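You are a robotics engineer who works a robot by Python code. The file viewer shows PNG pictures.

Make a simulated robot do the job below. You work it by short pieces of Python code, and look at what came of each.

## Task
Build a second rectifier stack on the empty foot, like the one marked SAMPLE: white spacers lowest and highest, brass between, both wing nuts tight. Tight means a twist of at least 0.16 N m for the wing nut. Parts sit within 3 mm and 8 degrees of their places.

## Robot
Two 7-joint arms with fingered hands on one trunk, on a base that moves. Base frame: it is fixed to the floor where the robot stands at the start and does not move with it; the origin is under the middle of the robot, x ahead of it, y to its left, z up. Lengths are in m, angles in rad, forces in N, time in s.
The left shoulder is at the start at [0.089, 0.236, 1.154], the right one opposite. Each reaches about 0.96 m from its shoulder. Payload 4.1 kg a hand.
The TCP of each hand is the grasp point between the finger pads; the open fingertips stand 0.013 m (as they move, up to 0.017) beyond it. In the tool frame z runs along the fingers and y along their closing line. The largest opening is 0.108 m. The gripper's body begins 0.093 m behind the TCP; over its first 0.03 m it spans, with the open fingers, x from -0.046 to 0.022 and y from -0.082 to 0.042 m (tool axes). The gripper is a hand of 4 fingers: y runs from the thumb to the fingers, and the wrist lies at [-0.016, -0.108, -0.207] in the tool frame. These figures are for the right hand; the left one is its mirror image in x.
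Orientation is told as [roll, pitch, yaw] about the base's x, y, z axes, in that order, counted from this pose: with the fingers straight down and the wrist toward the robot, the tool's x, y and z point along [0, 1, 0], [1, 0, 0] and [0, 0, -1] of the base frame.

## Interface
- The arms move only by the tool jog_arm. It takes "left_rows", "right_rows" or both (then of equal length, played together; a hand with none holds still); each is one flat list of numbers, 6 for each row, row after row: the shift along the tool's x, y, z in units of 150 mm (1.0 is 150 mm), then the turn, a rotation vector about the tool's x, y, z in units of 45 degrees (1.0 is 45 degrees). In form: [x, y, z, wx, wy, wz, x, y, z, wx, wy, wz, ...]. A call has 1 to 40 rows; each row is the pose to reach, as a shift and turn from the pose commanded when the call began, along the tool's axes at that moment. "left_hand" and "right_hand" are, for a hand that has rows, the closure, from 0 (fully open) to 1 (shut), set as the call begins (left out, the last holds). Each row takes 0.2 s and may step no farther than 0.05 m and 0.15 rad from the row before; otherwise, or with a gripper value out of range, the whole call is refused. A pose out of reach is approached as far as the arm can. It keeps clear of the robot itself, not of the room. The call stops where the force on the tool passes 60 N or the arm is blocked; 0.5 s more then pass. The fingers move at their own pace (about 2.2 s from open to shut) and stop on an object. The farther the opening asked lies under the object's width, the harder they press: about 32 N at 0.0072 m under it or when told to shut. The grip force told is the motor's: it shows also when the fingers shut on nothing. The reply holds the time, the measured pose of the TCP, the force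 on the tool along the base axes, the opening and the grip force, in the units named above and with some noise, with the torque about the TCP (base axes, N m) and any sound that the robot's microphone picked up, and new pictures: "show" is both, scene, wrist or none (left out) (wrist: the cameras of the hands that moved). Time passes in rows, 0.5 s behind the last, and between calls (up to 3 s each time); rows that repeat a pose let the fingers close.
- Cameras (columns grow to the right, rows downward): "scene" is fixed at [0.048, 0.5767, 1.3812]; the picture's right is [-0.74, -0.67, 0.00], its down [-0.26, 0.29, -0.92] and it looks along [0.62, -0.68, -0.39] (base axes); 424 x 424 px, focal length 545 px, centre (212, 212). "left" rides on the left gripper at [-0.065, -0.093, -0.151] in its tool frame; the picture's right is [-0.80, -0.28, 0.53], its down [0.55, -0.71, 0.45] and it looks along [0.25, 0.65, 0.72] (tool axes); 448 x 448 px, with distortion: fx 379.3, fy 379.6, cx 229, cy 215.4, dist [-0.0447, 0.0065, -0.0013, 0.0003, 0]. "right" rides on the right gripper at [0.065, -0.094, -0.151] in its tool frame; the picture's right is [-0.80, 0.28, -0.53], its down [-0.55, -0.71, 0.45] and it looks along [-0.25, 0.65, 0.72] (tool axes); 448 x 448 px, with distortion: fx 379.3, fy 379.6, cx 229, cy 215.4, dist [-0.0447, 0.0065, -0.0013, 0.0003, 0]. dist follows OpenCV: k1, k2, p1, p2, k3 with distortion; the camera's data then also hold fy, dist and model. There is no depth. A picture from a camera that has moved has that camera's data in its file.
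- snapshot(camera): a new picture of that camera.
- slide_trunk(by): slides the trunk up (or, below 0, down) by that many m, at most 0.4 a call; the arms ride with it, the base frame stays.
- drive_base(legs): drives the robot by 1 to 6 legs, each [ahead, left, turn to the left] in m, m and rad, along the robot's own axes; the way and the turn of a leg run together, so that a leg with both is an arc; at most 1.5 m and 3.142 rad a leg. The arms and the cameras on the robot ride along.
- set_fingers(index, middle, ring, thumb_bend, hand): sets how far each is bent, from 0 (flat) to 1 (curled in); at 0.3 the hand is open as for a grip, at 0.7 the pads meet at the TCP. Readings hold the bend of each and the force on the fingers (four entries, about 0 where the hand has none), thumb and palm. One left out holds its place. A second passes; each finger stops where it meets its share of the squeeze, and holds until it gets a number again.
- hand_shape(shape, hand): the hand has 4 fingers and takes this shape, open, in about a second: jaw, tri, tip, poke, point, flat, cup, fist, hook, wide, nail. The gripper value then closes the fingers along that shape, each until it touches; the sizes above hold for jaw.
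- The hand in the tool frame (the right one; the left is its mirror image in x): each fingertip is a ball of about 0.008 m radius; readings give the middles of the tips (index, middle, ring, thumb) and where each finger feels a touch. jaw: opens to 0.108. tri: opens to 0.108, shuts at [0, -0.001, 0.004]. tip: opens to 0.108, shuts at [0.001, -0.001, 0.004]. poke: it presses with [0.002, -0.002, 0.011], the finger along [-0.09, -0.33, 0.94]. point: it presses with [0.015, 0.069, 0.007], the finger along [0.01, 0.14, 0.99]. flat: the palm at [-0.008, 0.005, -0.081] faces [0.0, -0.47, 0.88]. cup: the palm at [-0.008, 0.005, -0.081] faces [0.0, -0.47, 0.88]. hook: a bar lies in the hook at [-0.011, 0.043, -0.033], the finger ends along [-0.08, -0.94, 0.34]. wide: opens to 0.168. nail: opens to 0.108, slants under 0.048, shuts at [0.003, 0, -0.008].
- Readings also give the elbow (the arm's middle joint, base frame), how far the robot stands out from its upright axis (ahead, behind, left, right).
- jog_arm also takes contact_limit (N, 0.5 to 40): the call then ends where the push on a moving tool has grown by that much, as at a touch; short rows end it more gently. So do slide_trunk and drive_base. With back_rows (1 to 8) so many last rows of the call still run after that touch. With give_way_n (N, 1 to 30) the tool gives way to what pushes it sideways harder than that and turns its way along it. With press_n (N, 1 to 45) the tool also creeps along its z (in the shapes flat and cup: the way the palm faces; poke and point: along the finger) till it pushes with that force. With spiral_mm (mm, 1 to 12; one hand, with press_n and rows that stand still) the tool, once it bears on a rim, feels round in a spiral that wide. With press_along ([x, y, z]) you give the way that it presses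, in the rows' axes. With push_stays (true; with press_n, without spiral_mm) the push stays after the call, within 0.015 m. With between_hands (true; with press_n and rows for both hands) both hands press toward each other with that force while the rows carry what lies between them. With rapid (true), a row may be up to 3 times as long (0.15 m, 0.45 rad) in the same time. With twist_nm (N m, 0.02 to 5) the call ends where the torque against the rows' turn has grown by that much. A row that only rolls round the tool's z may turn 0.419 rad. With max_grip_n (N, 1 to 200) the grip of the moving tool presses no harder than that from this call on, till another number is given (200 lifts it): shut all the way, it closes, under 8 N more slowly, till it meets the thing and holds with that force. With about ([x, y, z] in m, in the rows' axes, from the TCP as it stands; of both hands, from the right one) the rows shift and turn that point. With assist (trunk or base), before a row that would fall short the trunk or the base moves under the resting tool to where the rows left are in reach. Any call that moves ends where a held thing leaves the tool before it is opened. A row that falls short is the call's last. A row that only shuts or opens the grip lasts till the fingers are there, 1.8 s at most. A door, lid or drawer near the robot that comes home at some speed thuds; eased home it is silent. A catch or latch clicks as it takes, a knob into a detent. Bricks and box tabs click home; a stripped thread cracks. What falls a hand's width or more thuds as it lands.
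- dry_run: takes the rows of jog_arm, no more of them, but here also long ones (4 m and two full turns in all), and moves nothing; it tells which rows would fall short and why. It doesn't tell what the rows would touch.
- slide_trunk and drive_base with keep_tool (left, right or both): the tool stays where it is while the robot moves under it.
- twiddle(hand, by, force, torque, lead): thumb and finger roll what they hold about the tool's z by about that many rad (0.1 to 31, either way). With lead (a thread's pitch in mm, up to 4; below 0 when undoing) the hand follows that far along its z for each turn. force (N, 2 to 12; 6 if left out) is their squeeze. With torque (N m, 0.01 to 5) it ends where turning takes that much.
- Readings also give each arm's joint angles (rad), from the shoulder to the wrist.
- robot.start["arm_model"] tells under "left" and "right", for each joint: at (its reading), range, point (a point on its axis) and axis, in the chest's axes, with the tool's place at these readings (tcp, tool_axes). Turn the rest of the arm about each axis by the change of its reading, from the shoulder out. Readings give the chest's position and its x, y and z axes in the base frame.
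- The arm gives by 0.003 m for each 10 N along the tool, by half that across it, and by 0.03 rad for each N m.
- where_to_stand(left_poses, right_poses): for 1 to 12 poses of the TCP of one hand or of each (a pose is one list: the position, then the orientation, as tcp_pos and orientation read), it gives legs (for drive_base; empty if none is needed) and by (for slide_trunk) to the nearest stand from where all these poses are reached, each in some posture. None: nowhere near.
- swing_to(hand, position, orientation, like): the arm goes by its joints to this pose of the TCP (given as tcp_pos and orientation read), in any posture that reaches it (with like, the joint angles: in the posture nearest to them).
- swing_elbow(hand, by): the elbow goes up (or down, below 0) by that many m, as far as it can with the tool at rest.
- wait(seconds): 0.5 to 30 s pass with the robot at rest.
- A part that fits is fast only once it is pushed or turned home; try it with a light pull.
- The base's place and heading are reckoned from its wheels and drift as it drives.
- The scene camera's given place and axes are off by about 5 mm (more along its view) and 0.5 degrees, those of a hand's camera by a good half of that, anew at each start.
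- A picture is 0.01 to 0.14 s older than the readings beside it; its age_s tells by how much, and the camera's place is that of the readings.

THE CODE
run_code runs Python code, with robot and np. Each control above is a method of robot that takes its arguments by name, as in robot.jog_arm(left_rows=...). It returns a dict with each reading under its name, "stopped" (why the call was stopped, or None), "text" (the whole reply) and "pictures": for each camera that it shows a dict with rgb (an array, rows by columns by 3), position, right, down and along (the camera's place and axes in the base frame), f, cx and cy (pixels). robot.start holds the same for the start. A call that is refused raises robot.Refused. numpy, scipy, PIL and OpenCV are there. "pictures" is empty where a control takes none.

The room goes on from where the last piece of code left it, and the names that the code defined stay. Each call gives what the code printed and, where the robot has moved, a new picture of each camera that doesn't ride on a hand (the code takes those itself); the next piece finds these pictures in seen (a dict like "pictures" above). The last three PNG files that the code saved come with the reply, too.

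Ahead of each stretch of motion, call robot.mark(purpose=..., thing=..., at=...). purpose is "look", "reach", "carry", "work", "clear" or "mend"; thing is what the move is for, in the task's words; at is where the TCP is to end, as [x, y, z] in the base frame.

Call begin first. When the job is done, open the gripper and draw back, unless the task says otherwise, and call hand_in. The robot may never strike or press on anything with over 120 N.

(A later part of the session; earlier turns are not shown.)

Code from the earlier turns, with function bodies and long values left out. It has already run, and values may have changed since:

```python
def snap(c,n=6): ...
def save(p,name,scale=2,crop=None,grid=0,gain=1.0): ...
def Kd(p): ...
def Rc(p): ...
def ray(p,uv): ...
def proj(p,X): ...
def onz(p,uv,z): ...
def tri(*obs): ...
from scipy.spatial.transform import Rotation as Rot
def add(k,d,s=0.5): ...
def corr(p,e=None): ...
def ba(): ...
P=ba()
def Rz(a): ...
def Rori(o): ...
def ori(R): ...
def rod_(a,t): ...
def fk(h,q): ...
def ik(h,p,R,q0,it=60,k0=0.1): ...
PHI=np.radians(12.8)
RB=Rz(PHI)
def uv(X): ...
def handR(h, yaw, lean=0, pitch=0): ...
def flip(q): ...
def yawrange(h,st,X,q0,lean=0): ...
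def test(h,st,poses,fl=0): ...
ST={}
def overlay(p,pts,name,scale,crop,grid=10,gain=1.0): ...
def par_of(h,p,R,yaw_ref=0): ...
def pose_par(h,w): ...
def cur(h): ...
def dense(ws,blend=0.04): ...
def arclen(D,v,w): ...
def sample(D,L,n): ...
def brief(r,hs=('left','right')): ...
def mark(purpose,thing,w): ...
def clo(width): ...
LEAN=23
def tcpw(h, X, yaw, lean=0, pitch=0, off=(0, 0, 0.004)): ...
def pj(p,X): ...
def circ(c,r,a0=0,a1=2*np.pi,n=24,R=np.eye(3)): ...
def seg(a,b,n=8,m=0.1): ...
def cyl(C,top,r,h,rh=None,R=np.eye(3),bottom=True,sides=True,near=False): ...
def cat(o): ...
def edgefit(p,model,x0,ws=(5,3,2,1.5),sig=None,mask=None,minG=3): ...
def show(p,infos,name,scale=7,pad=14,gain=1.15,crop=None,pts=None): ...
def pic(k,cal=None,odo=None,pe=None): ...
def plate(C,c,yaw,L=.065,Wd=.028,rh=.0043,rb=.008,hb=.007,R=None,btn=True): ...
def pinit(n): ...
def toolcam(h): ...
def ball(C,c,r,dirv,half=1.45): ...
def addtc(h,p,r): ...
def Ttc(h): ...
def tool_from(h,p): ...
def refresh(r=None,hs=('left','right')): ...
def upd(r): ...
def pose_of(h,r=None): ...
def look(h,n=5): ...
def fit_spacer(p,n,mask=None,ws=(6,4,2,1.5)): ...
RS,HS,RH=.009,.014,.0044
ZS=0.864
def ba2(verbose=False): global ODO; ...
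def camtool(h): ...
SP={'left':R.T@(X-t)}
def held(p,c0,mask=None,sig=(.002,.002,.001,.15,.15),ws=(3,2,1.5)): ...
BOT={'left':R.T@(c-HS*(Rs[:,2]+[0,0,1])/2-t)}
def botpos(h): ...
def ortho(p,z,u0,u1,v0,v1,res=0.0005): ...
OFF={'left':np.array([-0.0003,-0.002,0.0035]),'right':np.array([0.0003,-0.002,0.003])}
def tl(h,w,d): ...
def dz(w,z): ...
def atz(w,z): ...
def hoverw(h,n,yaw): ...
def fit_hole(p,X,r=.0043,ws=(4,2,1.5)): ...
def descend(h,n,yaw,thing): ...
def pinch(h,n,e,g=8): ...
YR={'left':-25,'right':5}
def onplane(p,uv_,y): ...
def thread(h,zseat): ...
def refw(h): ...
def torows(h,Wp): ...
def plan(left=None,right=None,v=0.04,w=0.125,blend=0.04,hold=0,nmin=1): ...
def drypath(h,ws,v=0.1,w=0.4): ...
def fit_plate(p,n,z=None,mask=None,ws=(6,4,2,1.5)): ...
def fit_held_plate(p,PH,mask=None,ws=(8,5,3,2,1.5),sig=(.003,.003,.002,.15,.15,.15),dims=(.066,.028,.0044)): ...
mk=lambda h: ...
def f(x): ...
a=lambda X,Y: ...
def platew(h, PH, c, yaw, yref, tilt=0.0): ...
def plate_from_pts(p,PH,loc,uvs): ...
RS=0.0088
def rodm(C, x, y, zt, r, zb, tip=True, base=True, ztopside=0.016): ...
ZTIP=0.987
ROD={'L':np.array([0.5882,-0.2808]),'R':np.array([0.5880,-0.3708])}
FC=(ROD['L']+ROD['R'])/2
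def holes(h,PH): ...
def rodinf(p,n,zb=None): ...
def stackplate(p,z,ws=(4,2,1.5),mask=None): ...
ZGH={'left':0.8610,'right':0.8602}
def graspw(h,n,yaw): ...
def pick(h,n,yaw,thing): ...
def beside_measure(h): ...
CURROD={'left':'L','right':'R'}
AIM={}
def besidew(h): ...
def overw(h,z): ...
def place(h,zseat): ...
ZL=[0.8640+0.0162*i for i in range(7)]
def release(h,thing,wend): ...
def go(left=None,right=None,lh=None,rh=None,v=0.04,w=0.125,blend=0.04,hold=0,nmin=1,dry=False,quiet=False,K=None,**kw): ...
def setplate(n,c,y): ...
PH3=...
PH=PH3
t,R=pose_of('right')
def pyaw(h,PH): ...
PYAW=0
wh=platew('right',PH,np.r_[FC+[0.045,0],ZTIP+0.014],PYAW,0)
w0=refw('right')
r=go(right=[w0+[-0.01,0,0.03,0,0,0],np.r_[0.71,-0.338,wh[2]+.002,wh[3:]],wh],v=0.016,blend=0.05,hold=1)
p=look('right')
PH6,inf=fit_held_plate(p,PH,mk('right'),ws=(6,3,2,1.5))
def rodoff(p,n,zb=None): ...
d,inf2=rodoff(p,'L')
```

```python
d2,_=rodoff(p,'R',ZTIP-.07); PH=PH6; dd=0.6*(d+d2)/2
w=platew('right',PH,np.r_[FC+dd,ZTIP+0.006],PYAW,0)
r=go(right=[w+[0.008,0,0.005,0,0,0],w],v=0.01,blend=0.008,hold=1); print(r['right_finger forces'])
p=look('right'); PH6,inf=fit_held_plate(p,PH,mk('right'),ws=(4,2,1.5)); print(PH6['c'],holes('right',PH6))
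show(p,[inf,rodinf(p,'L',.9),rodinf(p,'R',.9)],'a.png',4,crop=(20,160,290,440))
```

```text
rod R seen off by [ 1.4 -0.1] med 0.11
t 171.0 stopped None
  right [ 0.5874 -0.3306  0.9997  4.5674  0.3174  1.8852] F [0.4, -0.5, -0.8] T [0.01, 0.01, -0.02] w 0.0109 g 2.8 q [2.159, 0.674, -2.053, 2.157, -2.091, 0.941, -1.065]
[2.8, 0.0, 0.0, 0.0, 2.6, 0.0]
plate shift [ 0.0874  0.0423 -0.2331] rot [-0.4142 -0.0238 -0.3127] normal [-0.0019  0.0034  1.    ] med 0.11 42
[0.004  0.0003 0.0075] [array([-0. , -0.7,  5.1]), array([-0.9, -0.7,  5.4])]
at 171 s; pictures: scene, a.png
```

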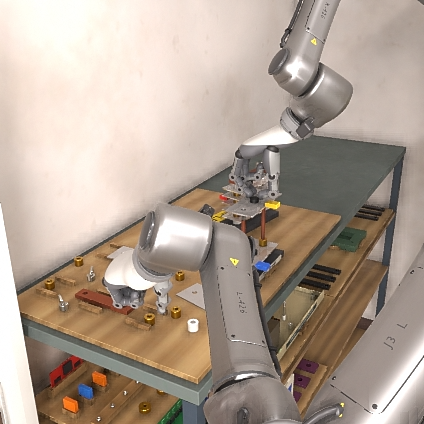

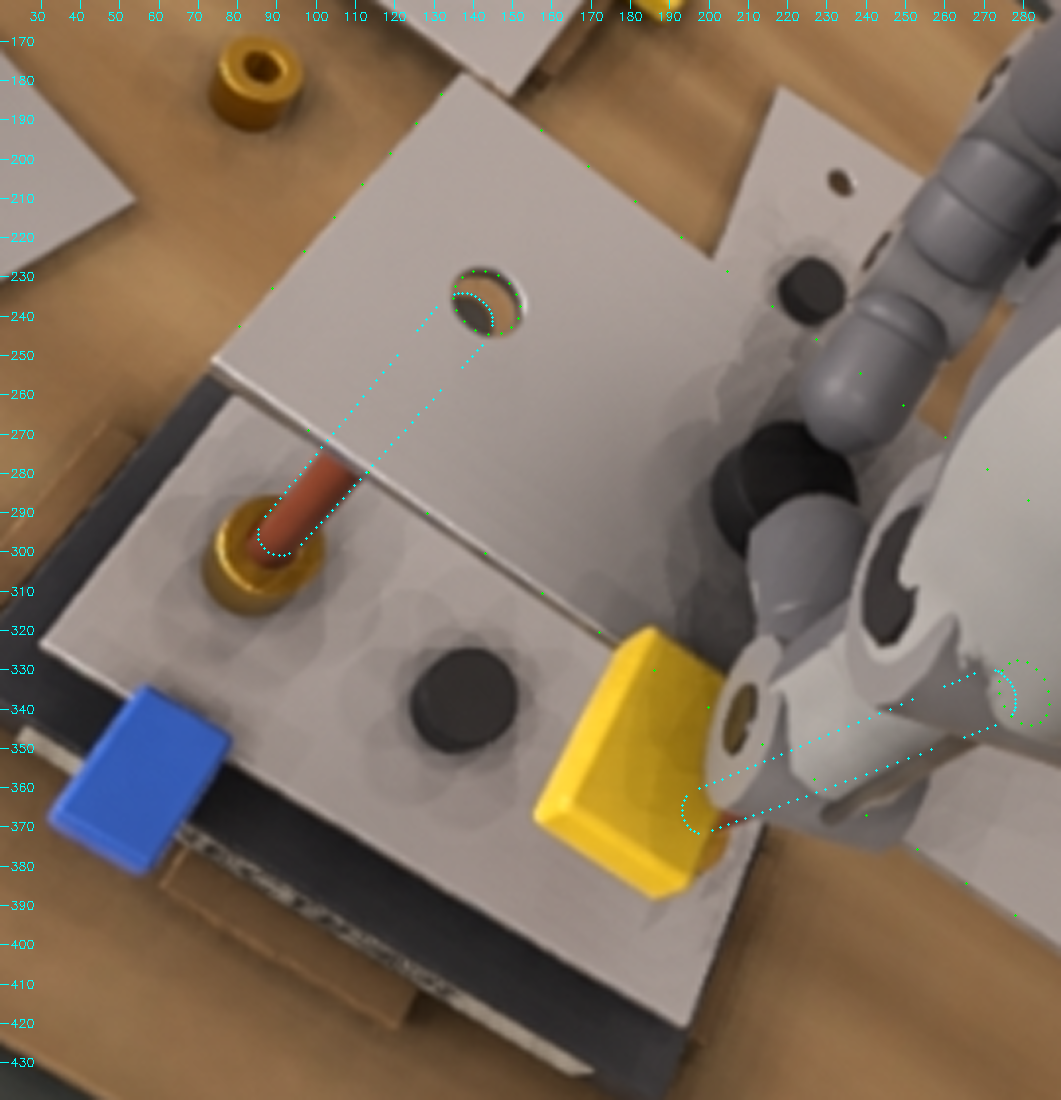

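```python
PH=PH6; w=refw('right'); w[0]+=0.0002; w[1]+=0.0004; w[3]+=0.4
r=go(right=[dz(w,-0.002),dz(w,-0.018)],v=0.003,blend=0.001,contact_limit=2.5); print(r['right_finger forces'],r.get('right_touch'))
p=look('right'); PH6,inf=fit_held_plate(p,PH,mk('right'),ws=(5,3,2,1.5)); print(PH6['c'],holes('right',PH6))
show(p,[inf,rodinf(p,'L',.9),rodinf(p,'R',.9)],'a.png',3.4,crop=(20,150,340,440))
save(snap('scene',6),'b.png',10,(200,160,300,280))
```

```text
t 173.1 stopped None
  right [ 0.5881 -0.3293  0.9818  5.1213  0.1867  1.7619] F [-0.4, -0.2, -1.7] T [-0.01, 0.03, 0.0] w 0.0109 g 2.3 q [2.117, 0.649, -2.051, 2.152, -2.14, 0.956, -1.037]
[3.0, 0.0, 0.0, 0.1, 2.8, 0.1] [[0.0022, 0.0084, 0.0008], None, None, [0.0027, -0.0087, -0.0011]]
plate shift [-0.3548 -0.1599  0.2292] rot [0.4457 0.4084 0.3409] normal [ 0.0072 -0.002   1.    ] med 0.13 42
[ 0.004  -0.0001  0.0073] [array([ -0.5,   0.5, -12.3]), array([  0.1,   0.5, -12.5])]
at 173 s; pictures: scene, a.png, b.png
```

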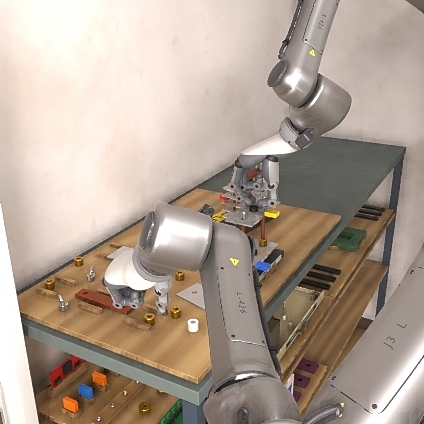

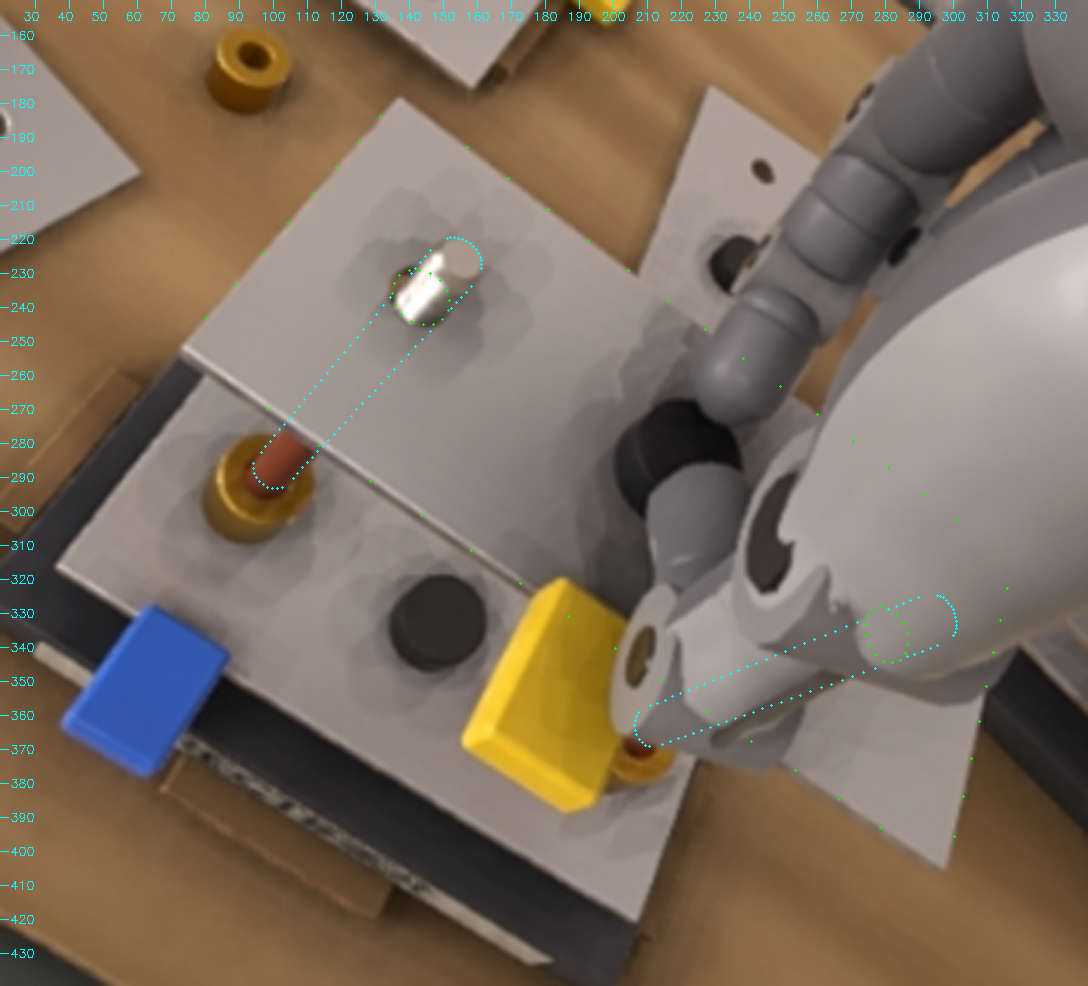

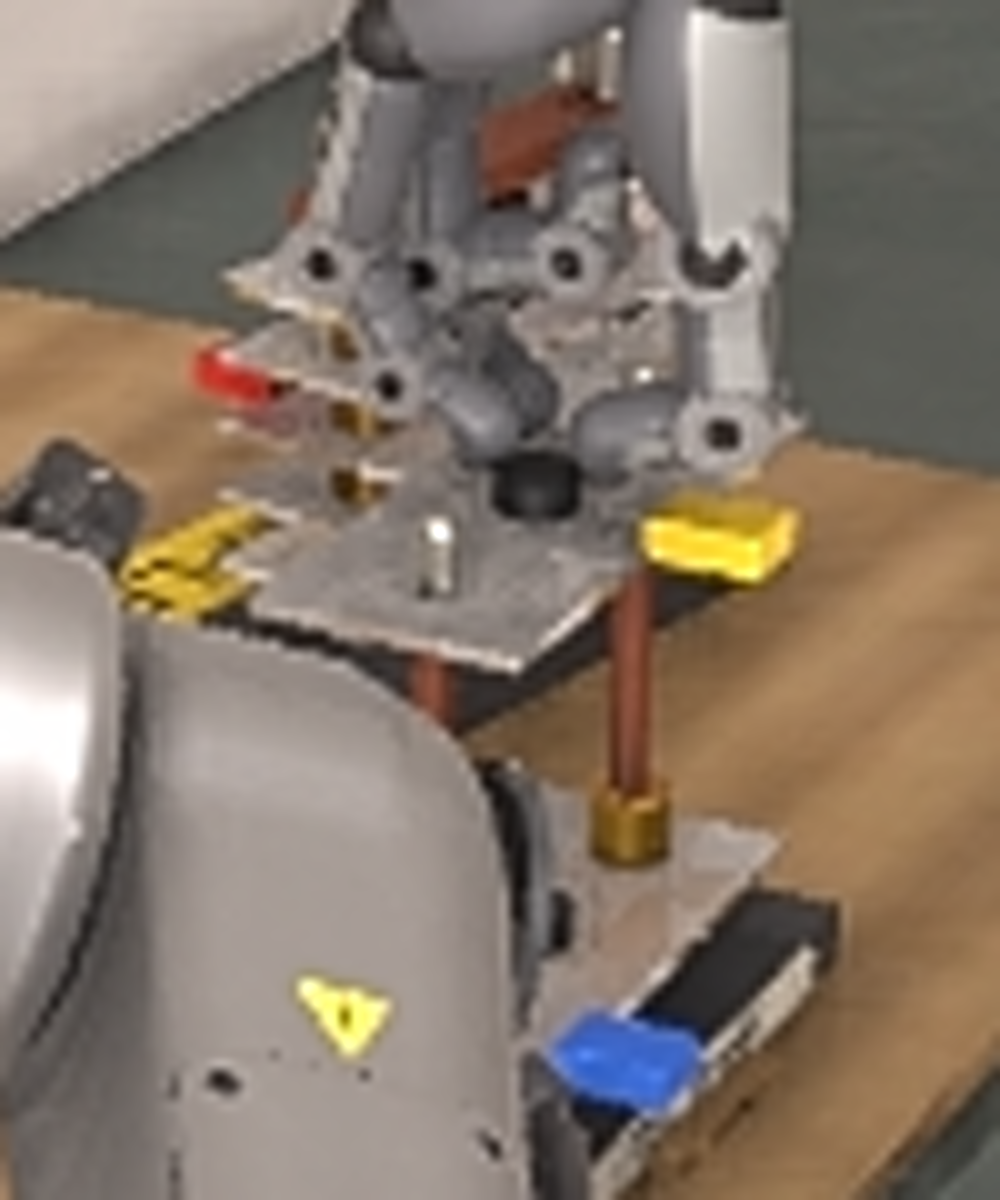

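```python
w=atz(refw('right'),ZL[2]+0.0073+0.005)
r=go(right=[w],v=0.005,contact_limit=3); print(r['right_finger forces'],r.get('right_touch'))
assert not r['stopped']
p=look('right'); PH6,inf=fit_held_plate(p,PH6,mk('right'),ws=(5,3,2,1.5)); print(PH6['c'],holes('right',PH6))
mark('clear','yellow plate',atz(w,1.015))
r=go(right=[refw('right')],rh=clo(0.028),hold=2); print(r['right_shape'],r['right_fingertips'],r['right_finger forces'])
p=look('right'); inf=stackplate(p,ZL[2],mask=mk('right'))
show(p,[inf],'a.png',2.4,crop=(0,0,448,448))
```

```text
t 176.9 stopped None
  right [ 0.5877 -0.33    0.9086  5.0831  0.1617  1.7868] F [0.4, 0.1, -0.3] T [0.0, -0.03, 0.02] w 0.0109 g 2.7 q [1.955, 0.555, -2.07, 2.122, -2.323, 1.028, -0.913]
[2.8, 0.0, 0.0, 0.0, 2.7, 0.0] [[0.0016, 0.0096, 0.0019], None, None, [0.0026, -0.0082, -0.0008]]
plate shift [ 0.2167  0.2279 -0.487 ] rot [-0.8326 -0.4322 -0.3468] normal [-0.0008  0.013   0.9999] med 0.16 41
[0.0041 0.0002 0.0078] [array([ -0.3,  -0.1, -86.7]), array([ -0.4,  -0.1, -85.6])]
t 178.5 stopped None
  right [ 0.5881 -0.3286  0.9087  5.027   0.1713  1.8265] F [-0.6, 0.1, 0.4] T [0.01, 0.0, 0.03] w 0.029 g 0.0 q [1.953, 0.553, -2.07, 2.121, -2.323, 1.028, -0.913]
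nail [[0.0019, 0.0222, -0.0078], [-0.01, -0.0039, -0.0514], [-0.0271, -0.0083, -0.0585], [0.0003, -0.0212, -0.0088]] [0.0, 0.1, 0.0, 0.0, 0.1, 0.0]
plate [ 0.5878 -0.3242  0.898 ] -0.2092359118905793 0.1912142102894475 58
at 179 s; pictures: scene, a.png
```

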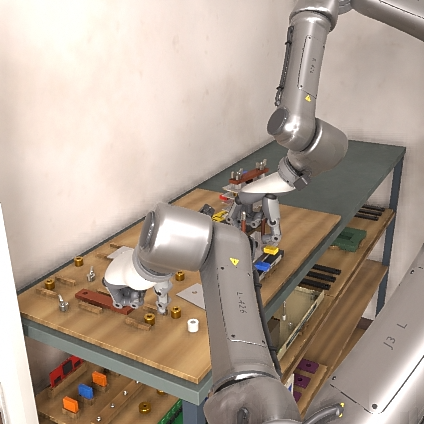

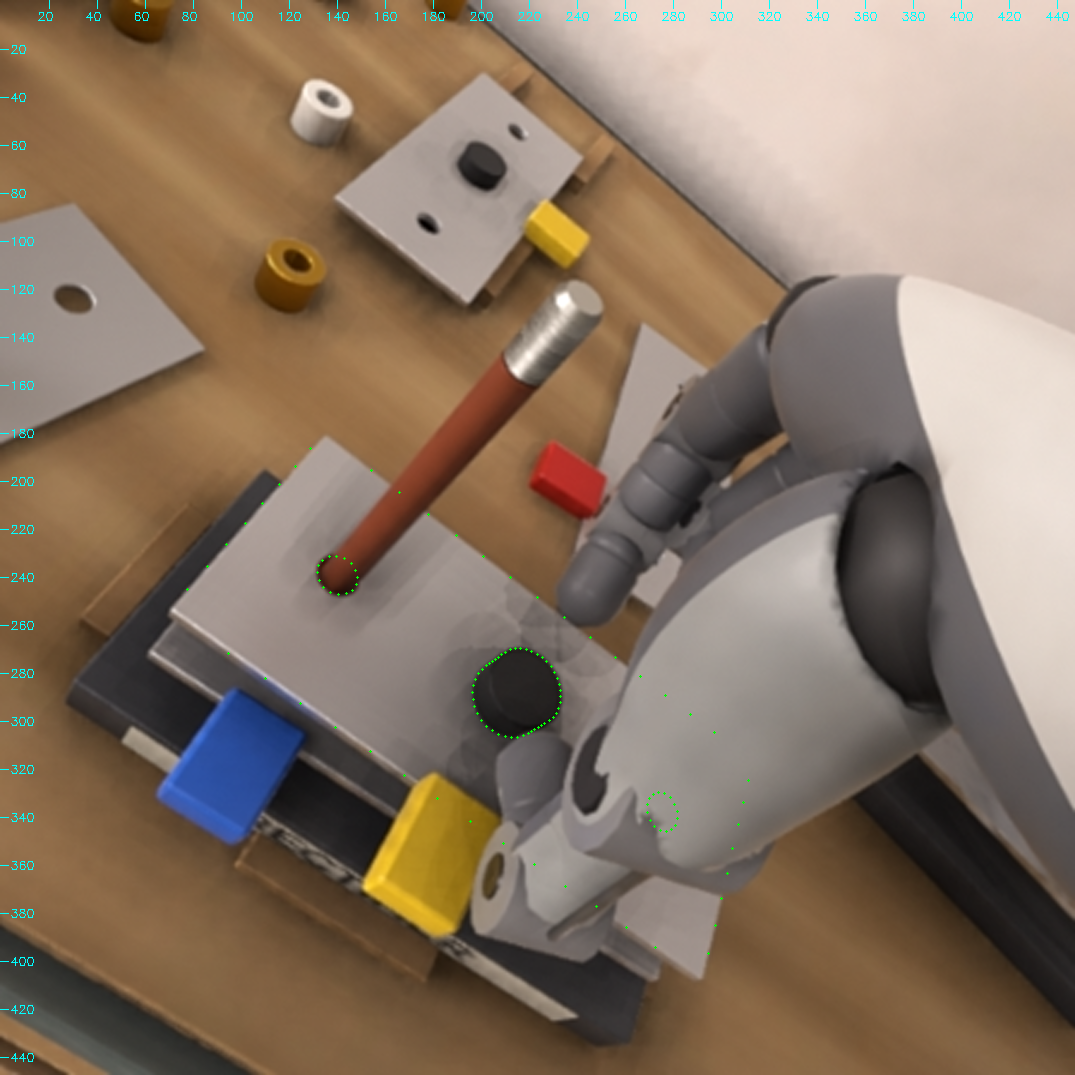

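```python
w0=refw('right'); park=np.r_[0.80,-0.45,1.06,-30,0,0]
mark('clear','yellow plate',park)
r=go(right=[atz(w0,1.045),park],v=0.035,blend=0.03,rh=clo(0.056))
p,inf=pick('left','B5',3,'brass spacer'); show(p,[inf],'a.png',8,35,1.2)
```

```text
t 181.7 stopped None
  right [  0.8014  -0.4505   1.0599 -29.9866  -0.0636  -0.2351] F [0.4, -1.1, -0.7] T [0.03, -0.02, 0.0] w 0.0561 g 0.0 q [2.075, 0.759, -2.18, 1.422, -1.546, 0.983, -1.571]
B5 moved [0.3637 1.6509] med 0.41 48 / 68
pinch err mm [ 0.0296 -2.2926  2.2593] F -0.5 None
t 184.5 stopped None
  left [ 0.6566 -0.0649  0.8655  2.784  22.9801  0.2407] F [-0.1, 0.7, 0.7] T [-0.03, 0.0, -0.01] w 0.0163 g 7.7 q [0.291, 0.857, -0.555, 2.176, 0.548, -1.138, 1.138]
[3.0, 0.0, 0.1, 0.0, 3.1, 0.0] [[-0.0009, 0.0098, 0.0044], None, None, [0.0009, -0.0073, 0.0031]]
B5 moved [-0.6839 -0.8164] med 0.4 26 / 68
in tool [-0.     -0.003   0.0017]
at 184 s; pictures: scene, a.png
```

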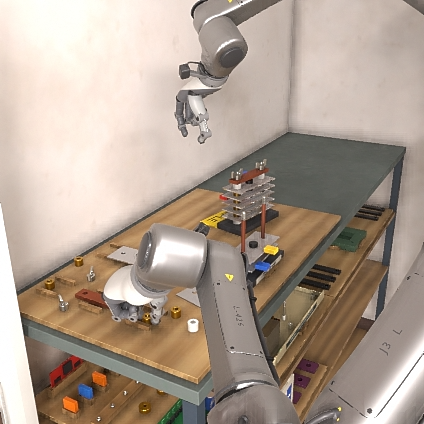

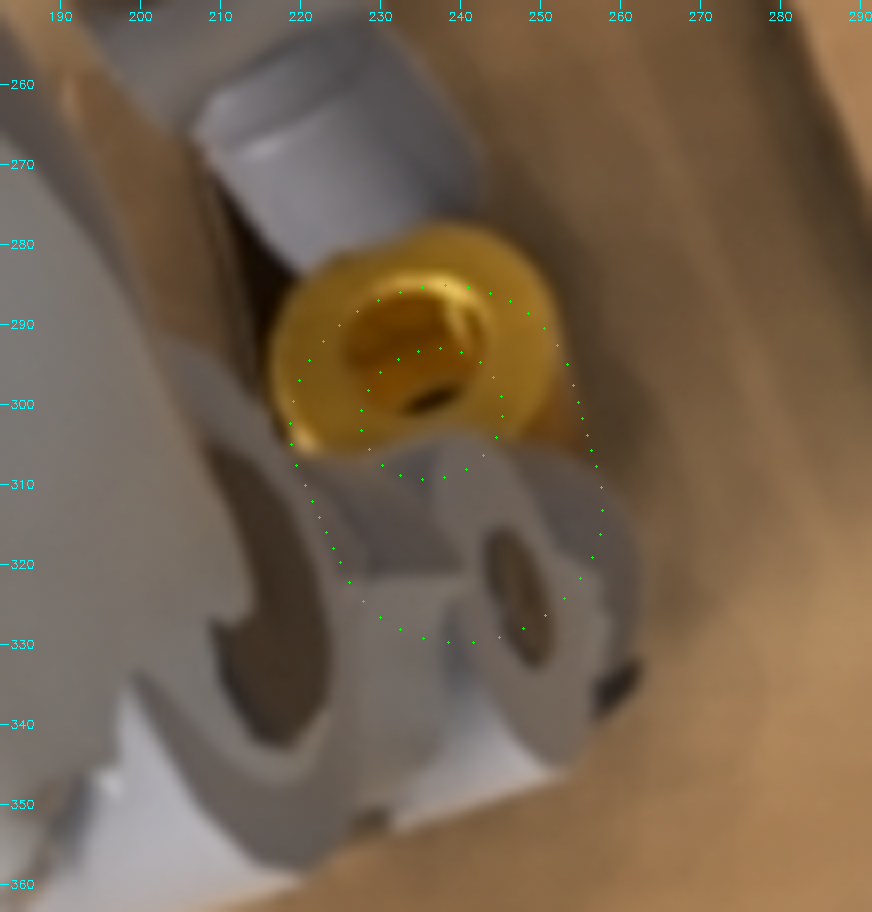

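```python
def refit(h,p):
    t,R=p['tool']; tch=ST[h+'_touch']; yt=(tch[0][1]+tch[3][1])/2 if tch[0] and tch[3] else -0.002
    best=None
    for dy in(0,-0.002,0.002):
        g=t+R@np.array([0,yt+dy-0.0005,0.0035]); g[2]=ZS
        x,inf=edgefit(p,lambda x:cyl(p['position'],np.r_[x[:2],ZS],RS,HS,RH,bottom=False),g[:2],ws=(4,2.5,1.5),mask=lambda u,X:(u[:,1]<(302 if h=='left' else 295)))
        sc_=inf['n']-12*inf['med']
        if best is None or sc_>best[0]: best=(sc_,x,inf)
    X=np.r_[best[1],ZS]; SP[h]=R.T@(X-t); print('in tool',SP[h],'touch y',round(yt,4),'med',round(best[2]['med'],2),best[2]['n']); return best[2]
def pick(h,n,yaw,thing):
    w=graspw(h,n,yaw); mark('reach',thing,w)
    r=go(**{h:[tl(h,w,[0,0,-0.017]),w]},v=0.013,blend=0.008,quiet=True)
    p=look(h); X,inf=fit_spacer(p,n,mask=lambda u,X:u[:,1]<312); P[n]=X
    t,R=pose_of(h); e=uv(t+R@OFF[h])-np.r_[uv(X)[:2],ZGH[h]]; F=r[h+'_force'][2]; print('pinch err mm',e*1000,'F',F,r.get(h+'_touch'))
    assert np.linalg.norm(e[:2])<0.005 and F<12 and e[2]<0.005
    w=refw(h); w[:2]-=0.7*e[:2]; w[2]+=(F-1.5)*0.0003 if F>2.5 else (0 if r.get(h+'_touch') else -0.6*min(max(e[2],0),0.002)-0.0003)
    r=go(**{h:[w],h[0]+'h':1.0},nmin=1,hold=3,max_grip_n=8); print(r[h+'_finger forces'],r.get(h+'_touch'))
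    p=look(h); inf=refit(h,p); show(p,[inf],'c.png',6,25,1.2); return p,inf
inf=refit('left',p); show(p,[inf],'c.png',6,25,1.2)
def beside_measure(h):
    p=look(h); t,R=p['tool']; n=CURROD[h]; tch=ST[h+'_touch']; yt=(tch[0][1]+tch[3][1])/2
    c0=t+R@SP[h]; u0=pj(p,c0)[0]; s=1 if h=='left' else -1
    m=lambda u,X:(u[:,1]<u0[1]+9)&((u[:,1]>u0[1]-11)|(s*(u[:,0]-u0[0])>4))
    def mod(x):
        Rm=Rot.from_rotvec([x[3],x[4],0]).as_matrix(); top=c0+x[:3]; o=cyl(p['position'],top,RS,HS,RH,Rm,bottom=False,near=False)
        d=Rm.T@(p['position']-top); a=np.arctan2(d[1],d[0]); o.append(circ(top-HS*Rm[:,2],RH,a+np.pi-.55,a+np.pi+.55,8,Rm)); return o
    x,inf=edgefit(p,mod,np.zeros(5),ws=(4,2.5,1.5),sig=np.array([.001,.001,.00008,.03,.03]),mask=m)
    c=c0+x[:3]; ax=Rot.from_rotvec([x[3],x[4],0]).as_matrix()[:,2]; sp=R.T@(c-t)
    sp2=onplane(p,pj(p,c)[0],0.6*sp[1]+0.4*(yt-0.0003))
    print('held: shift',(x[:3]*1000).round(1),'tilt',np.degrees(x[3:]).round(1),'med',round(inf['med'],2),'top',sp,'touch y',round(yt,4),'->',sp2)
    SP[h]=sp2; BOT[h]=sp2-HS*(R.T@((ax+[0,0,1])/2))
    d,inf2=rodoff(p,n,ZTIP-.03); AIM[h]=ROD[n]+(0.6*d if np.linalg.norm(d)<0.003 else 0)
    show(p,[inf,inf2],'a.png',7,14)
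    return dict(ok=np.linalg.norm(x[:3])<0.002 and np.degrees(np.linalg.norm(x[3:]))<7 and inf['med']<0.45 and abs(sp[1]-yt)<0.0025 and np.linalg.norm(d)<0.003)
def carry(h,rod,yaw,zseat,thing,via=None):
    CURROD[h]=rod; YR[h]=yaw; w0=refw(h); w=besidew(h)
    mark('carry',thing,tcpw(h,np.r_[ROD[rod],zseat+HS],yaw,LEAN,0,SP[h]))
    if via is None:
        mid=w0+(w-w0)*0.45; mid[2]=w[2]+0.008; via=[dz(w0,0.07),mid]
    r=go(**{h:list(via)+[w]},v=0.038); print(r[h+'_finger forces'],r.get(h+'_touch'))
    assert not r['stopped']
    return beside_measure(h)
print(carry('left','L',-25,ZL[2],'brass spacer'))
```

```text
in tool [-0.0004  0.0015  0.0019] touch y 0.0012 med 0.36 47
t 187.8 stopped None
  left [  0.5919  -0.2532   1.0106 -24.9949  22.8458   0.347 ] F [1.2, 0.4, -0.1] T [0.0, 0.01, 0.0] w 0.0148 g 8.0 q [0.749, 0.712, -0.698, 2.395, 0.871, -1.435, 1.143]
[6.3, 0.0, 0.0, 0.1, 6.1, 0.1] [[-0.0007, 0.0097, 0.0041], None, None, [0.0, -0.007, 0.0027]]
held: shift [ 0.  -0.2 -0. ] tilt [ 2.1 -2.3] med 0.17 top [-0.0006  0.0016  0.002 ] touch y 0.0014 -> [-0.0008  0.0014  0.0016]
rod L seen off by [-1.2  1.9] med 0.19
{'ok': np.True_}
at 188 s; pictures: scene, c.png, a.png
```

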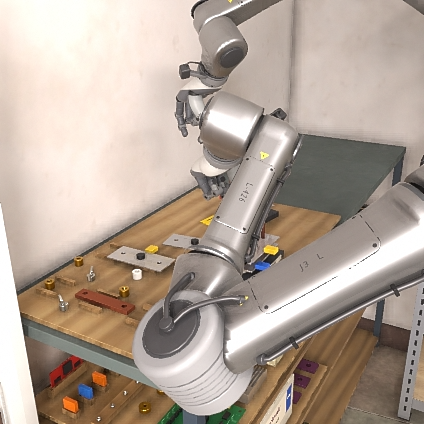

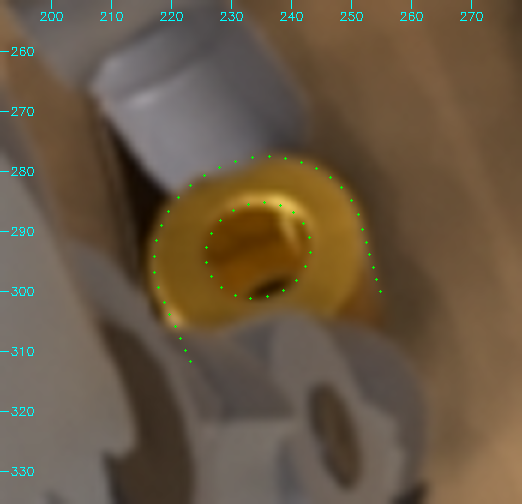

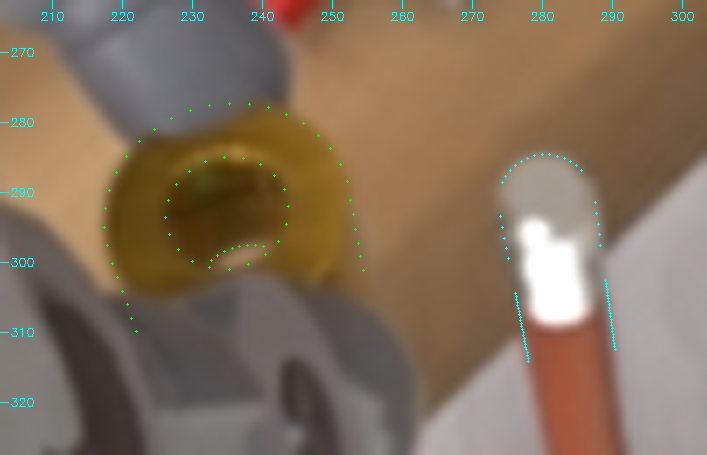

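```python
print(cur('left'), refw('left'))
ok=place('left',ZL[2])
print(ok, cur('left'))
p=look('left'); save(p,'a.png',2)
```

```text
[  0.5919  -0.2532   1.0106 -24.9949  22.8458   0.347 ] [  0.5912  -0.2535   1.011  -24.9969  22.9075   0.2082]
over: err [ 1.1 -1.5  2.7]
threaded None err [ -0.1   0.1 -14.6] [-0.5, 0.3, 0.1] [6.3, 0.0, 0.0, 0.1, 6.3, 0.0] [[-0.0008, 0.01, 0.0043], None, None, [-0.0004, -0.0065, 0.0031]]
down None err [-0.2 -1.8  1.5] [0.3, -0.5, 0.1] [6.4, 0.0, 0.0, 0.1, 6.5, 0.0]
True [  0.5863  -0.2799   0.9131 -25.5657  22.9016   0.2745]
at 193 s; pictures: scene, b.png, a.png
```

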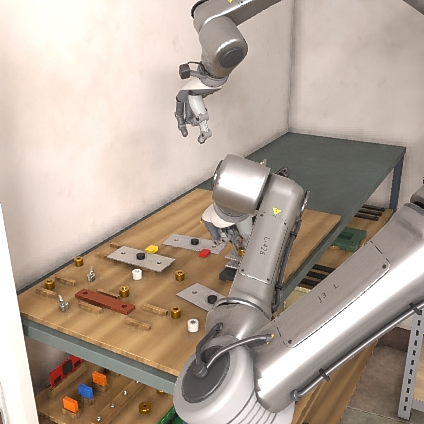

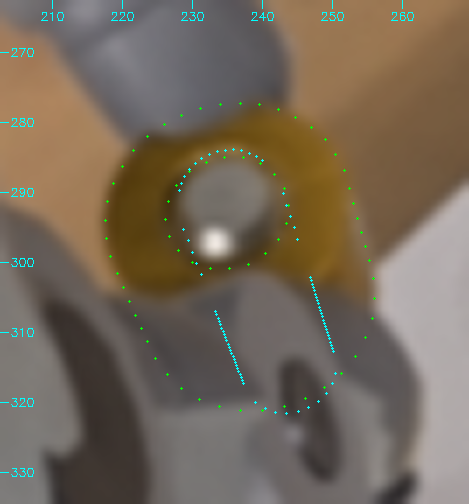

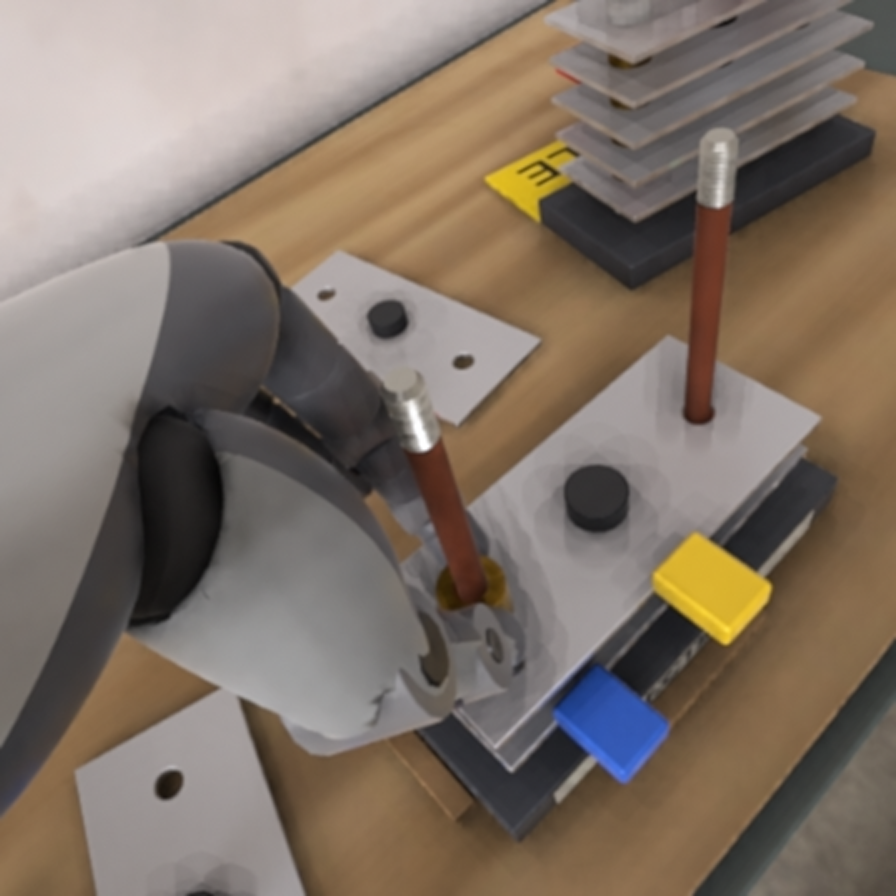

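```python
import inspect
print({k:np.round(uv(v),4) if len(v)==3 else v for k,v in P.items()})
print(hoverw('left','B7',-50), graspw('left','B7',-50))
```

```text
<lambda> (h)
{'B1': array([ 0.9036, -0.1667,  0.8638]), 'B2': array([ 0.8886, -0.0712,  0.8637]), 'W1': array([ 0.8408, -0.1318,  0.8595]), 'W2': array([ 0.8143, -0.0292,  0.859 ]), 'barF': array([ 0.8078, -0.0782,  0.8579]), 'B3': array([ 0.7487, -0.1183,  0.8638]), 'B4': array([ 0.7608, -0.0268,  0.864 ]), 'B7': array([ 0.692 , -0.2171,  0.8637]), 'B8': array([ 0.6673, -0.2709,  0.864 ]), 'Wh1': array([ 0.7678, -0.1815,  0.8637]), 'Y1a': array([ 0.8428, -0.2342,  0.8608]), 'Y1b': array([ 0.7528, -0.2357,  0.8605]), 'Y1c1': array([ 0.8642, -0.2065,  0.8601]), 'Y1c2': array([ 0.7315, -0.2088,  0.8592]), 'Y1c3': array([ 0.7332, -0.2645,  0.8597]), 'Y1c4': array([ 0.8645, -0.2622,  0.8609]), 'Y2a': array([ 0.8843, -0.3247,  0.8528]), 'Y2b': array([ 0.8818, -0.4147,  0.8528]), 'Y2c1': array([ 0.9091, -0.3029,  0.8526]), 'Y2c2': array([ 0.8533, -0.3027,  0.8526]), 'Y2c3': array([ 0.8533, -0.4348,  0.8528]), 'Y2c4': array([ 0.9088, -0.4352,  0.8527]), 'Ra': array([ 0.7896, -0.3535,  0.8527]), 'Rb': array([ 0.7004, -0.3648,  0.8527]), 'Rc1': array([ 0.8063, -0.3231,  0.8527]), 'Rc2': array([ 0.8134, -0.3788,  0.8528]), 'Rc3': array([ 0.6829, -0.3953,  0.8525]), 'Rc4': array([ 0.6755, -0.3395,  0.8525]), 'Wh2': array([ 0.9058, -0.4687,  0.8639]), 'Bl1a': array([ 0.6384, -0.184 ,  0.8527]), 'Bl1c1': array([ 0.652 , -0.216 ,  0.8527]), 'Bl1c2': array([ 0.6652, -0.1619,  0.8526]), 'rodLt': array([ 0.5874, -0.2799,  0.9867]), 'rodRt': array([ 0.5877, -0.3711,  0.9853]), 'rodLb': array([ 0.588 , -0.281 ,  0.8635]), 'rodRb': array([ 0.5878, -0.3712,  0.8635]), 'footBL': array([ 0.6239, -0.2515,  0.8613]), 'footFR': array([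 0.5524, -0.3983,  0.8648]), 'B5': array([ 0.6545, -0.0651,  0.864 ]), 'B6': array([ 0.6281, -0.1064,  0.8638]), 'Wh3': array([ 0.5824, -0.0877,  0.8638]), 'Wh4': array([ 0.5434, -0.0333,  0.8638]), 'barN': array([ 0.7182, -0.0782,  0.8573]), 'Bl1b': array([ 0.551 , -0.1625,  0.8527]), 'Bl2a': array([ 0.8664, -0.5175,  0.8527]), 'Bl2b': array([ 0.8666, -0.6073,  0.8527]), 'Y1': array([ 0.798 , -0.2348,  0.8607]), 'Y2': array([ 0.8831, -0.3697,  0.8528]), 'R': array([ 0.7452, -0.3589,  0.8524]), 'Bl1': array([ 0.5949, -0.173 ,  0.8524]), 'Bl2': array([ 0.8667, -0.5619,  0.8524]), 'bar': array([ 0.7647, -0.08  ,  0.8551]), 'foot': array([ 0.5883, -0.3278,  0.8615])}
[  0.6963  -0.1978   0.8972 -50.      23.       0.    ] [  0.6945  -0.2176   0.8641 -50.      23.       0.    ]
at 193 s; pictures: none, as the robot has not moved
```

```python
w0=refw('left'); wu=tl('left',w0,[0,0,-0.07]); print(w0,wu)
hw=hoverw('left','B7',-50)
via=np.r_[0.65,-0.205,0.985,-42,23,0]
drypath('left',[wu,via,hw,graspw('left','B7',-50)])
```

```text
[  0.5865  -0.2785   0.9131 -25.1414  22.9754   0.0686] [  0.598   -0.2538   0.9775 -25.1414  22.9754   0.0686]
5 every row is in reach
at 193 s; pictures: scene
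```

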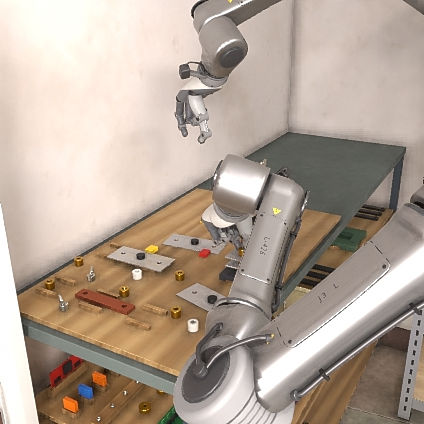

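```python
w0=refw('left'); wu=tl('left',w0,[0,0,-0.05])
r=release('left','brass spacer',wu); print(r['left_finger forces'],r.get('left_touch'))
hw=hoverw('left','B7',-35); mark('reach','brass spacer',graspw('left','B7',-35))
via=np.r_[0.645,-0.215,0.965,-31,23,0]
r=go(left=[wu,via,hw],v=0.036,blend=0.025)
p=look('left'); P['B7'],inf=fit_spacer(p,'B7'); show(p,[inf],'b.png',6,25); save(p,'a.png',2); print(uv(P['B7']))
```

```text
[0.0, 0.0, 0.0, 0.1, 0.0, 0.0] None
t 196.5 stopped None
  left [  0.691   -0.1947   0.8971 -34.8377  23.0584  -0.1662] F [-0.3, 0.1, 0.7] T [0.01, 0.01, -0.01] w 0.0261 g 0.0 q [0.698, 0.761, -0.728, 1.939, 1.117, -1.08, 0.546]
B7 moved [-1.4765  1.3154] med 0.25 67 / 68
[ 0.6908 -0.2155  0.864 ]
at 197 s; pictures: scene, b.png, a.png
```

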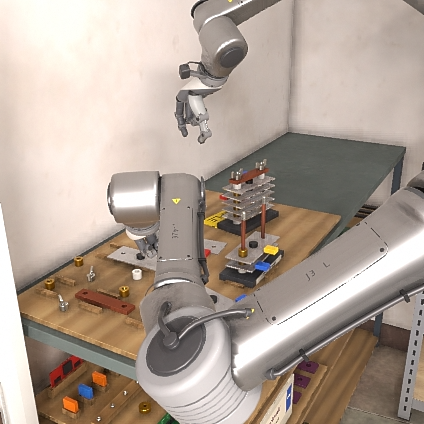

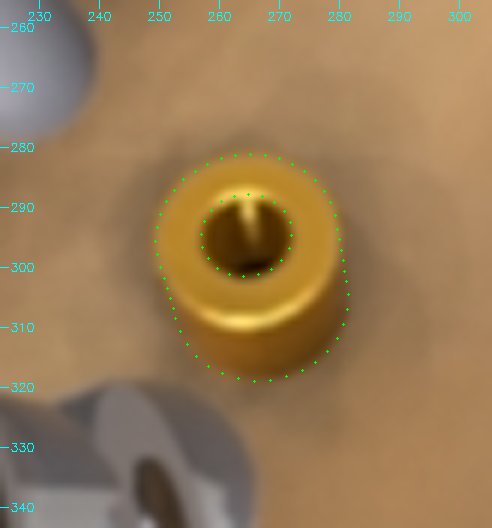

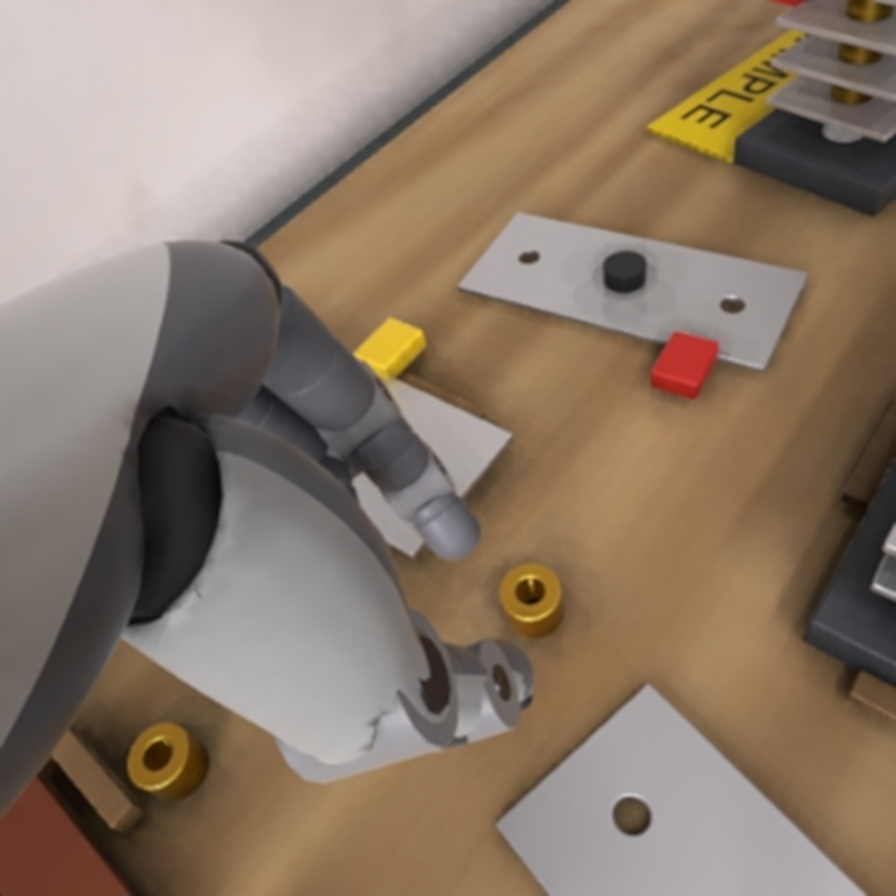

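```python
p,inf=pick('left','B7',-35,'brass spacer')
```

```text
B7 moved [ 0.7844 -2.2934] med 0.17 54 / 68
pinch err mm [-0.4254  1.7252 -0.2755] F 0.9 [None, None, None, [0.0071, -0.0233, 0.0114]]
t 199.3 stopped None
  left [  0.6939  -0.2159   0.8637 -34.7218  23.0152  -0.1917] F [0.2, -0.1, 0.4] T [0.0, 0.01, 0.03] w 0.0142 g 7.8 q [0.679, 0.698, -0.771, 1.885, 1.045, -1.044, 0.539]
[6.4, 0.0, 0.1, 0.1, 6.4, 0.0] [[0.0002, 0.0087, 0.0038], None, None, [-0.001, -0.0083, 0.003]]
in tool [-0.0017 -0.0008  0.0004] touch y 0.0002 med 0.29 41
at 199 s; pictures: scene, c.png
```

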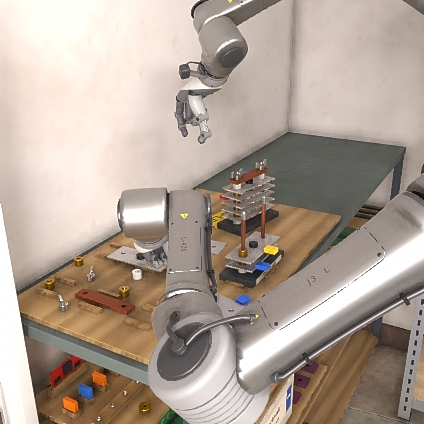

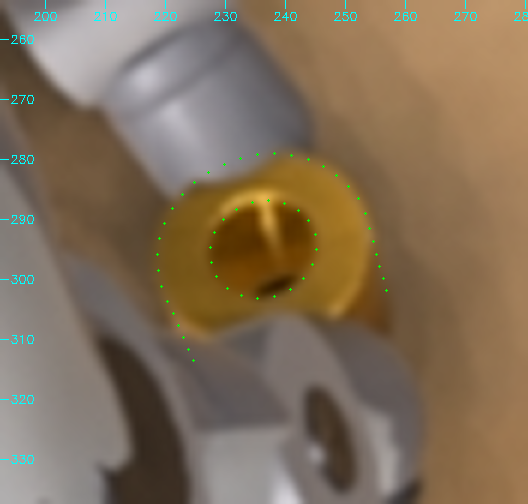

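```python
import types
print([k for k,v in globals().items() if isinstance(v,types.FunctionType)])
for y in (-10,-25,-35,-50,-60,-70,-80,-90):
    for zs in (ZL[2],ZL[3]):
        w=tcpw('left',np.r_[ROD['R'],zs+HS+0.0015],y,LEAN,0,SP['left'])
        R=RB.T@handR('left',*w[3:6]); print(y,round(zs,3),(R.T@(np.r_[ROD['L'],ZTIP]-w[:3])*1000).round(0),end='   ')
    print()
```

```text
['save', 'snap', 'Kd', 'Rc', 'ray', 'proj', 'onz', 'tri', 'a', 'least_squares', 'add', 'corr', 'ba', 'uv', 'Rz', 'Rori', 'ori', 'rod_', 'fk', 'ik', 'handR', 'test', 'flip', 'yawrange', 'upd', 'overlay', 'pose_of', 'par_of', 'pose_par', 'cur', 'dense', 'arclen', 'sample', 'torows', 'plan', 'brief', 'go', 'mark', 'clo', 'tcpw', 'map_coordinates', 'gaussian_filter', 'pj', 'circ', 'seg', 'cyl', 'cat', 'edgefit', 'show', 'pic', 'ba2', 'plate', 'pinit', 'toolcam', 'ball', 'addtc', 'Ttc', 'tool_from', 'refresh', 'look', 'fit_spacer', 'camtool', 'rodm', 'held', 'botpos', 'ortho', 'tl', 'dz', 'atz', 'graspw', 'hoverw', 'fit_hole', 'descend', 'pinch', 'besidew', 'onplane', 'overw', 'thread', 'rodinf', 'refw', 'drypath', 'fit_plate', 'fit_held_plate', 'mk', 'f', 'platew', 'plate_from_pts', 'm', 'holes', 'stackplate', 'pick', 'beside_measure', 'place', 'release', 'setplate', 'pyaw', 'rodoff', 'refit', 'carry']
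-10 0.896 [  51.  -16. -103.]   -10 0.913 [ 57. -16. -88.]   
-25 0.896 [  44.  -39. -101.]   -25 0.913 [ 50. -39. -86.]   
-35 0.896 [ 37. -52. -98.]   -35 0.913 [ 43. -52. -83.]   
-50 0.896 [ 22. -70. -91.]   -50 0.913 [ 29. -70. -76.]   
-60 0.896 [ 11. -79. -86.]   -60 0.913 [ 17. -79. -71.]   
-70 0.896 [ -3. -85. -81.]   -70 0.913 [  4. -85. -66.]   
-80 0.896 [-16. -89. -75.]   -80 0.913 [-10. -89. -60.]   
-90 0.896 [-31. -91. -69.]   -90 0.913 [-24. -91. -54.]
at 199 s; pictures: none, as the robot has not moved
```

```python
res=carry('left','R',-35,ZL[2],'brass spacer'); print(res)
```

```text
t 201.7 stopped None
  left [  0.5934  -0.3466   1.0099 -35.4278  23.1198   0.3339] F [-0.5, 0.1, 0.1] T [0.01, -0.01, -0.02] w 0.0132 g 8.2 q [0.899, 0.552, -0.831, 2.232, 0.902, -1.368, 1.065]
[6.6, 0.1, 0.0, 0.0, 6.6, 0.0] [[-0.0013, 0.0083, 0.0047], None, None, [-0.0005, -0.0087, 0.0028]]
held: shift [-0.2 -0.2 -0. ] tilt [ 2.  -2.2] med 0.27 top [-0.0019 -0.0009  0.0005] touch y -0.0002 -> [-0.0018 -0.0007  0.0008]
rod R seen off by [-1.6  1.2] med 0.56
{'ok': np.True_}
at 202 s; pictures: scene, a.png
```

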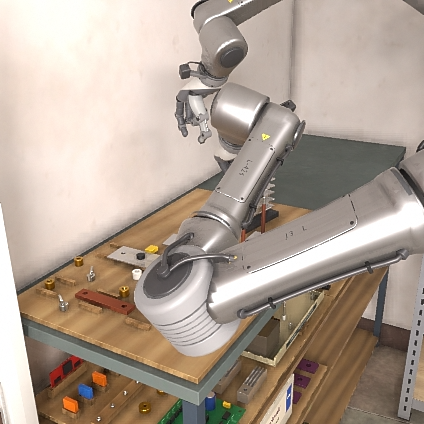

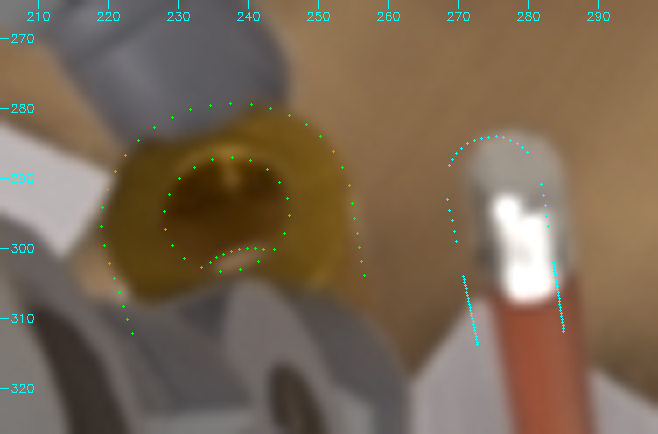

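```python
def rodoff(p,n,zb=None):
    best=None
    for d0 in ([0,0],[0,-.0015],[0,.0015],[-.0015,0],[.0015,0]):
        xr,inf2=edgefit(p,lambda x:rodm(p['position'],x[0],x[1],ZTIP,.0038,zb or ZTIP-.05,base=False),(RB@np.r_[ROD[n]+d0,0])[:2],ws=(3,2,1.5))
        sc=inf2['med']+0.5*(1-inf2['n']/inf2['N'])
        if best is None or sc<best[0]: best=(sc,xr,inf2)
    _,xr,inf2=best; d=uv(np.r_[xr,0])[:2]-ROD[n]; print('rod',n,'seen off by',(d*1000).round(1),'med',round(inf2['med'],2)); inf2['col']=(0,255,255); return d,inf2
print(beside_measure('left'))
```

```text
held: shift [ 0.  0. -0.] tilt [ 0.1 -1.8] med 0.23 top [-0.0017 -0.0008  0.0008] touch y -0.0002 -> [-0.0016 -0.0007  0.0009]
rod R seen off by [-2.7 -0.1] med 0.07
{'ok': np.True_}
at 202 s; pictures: a.png
```

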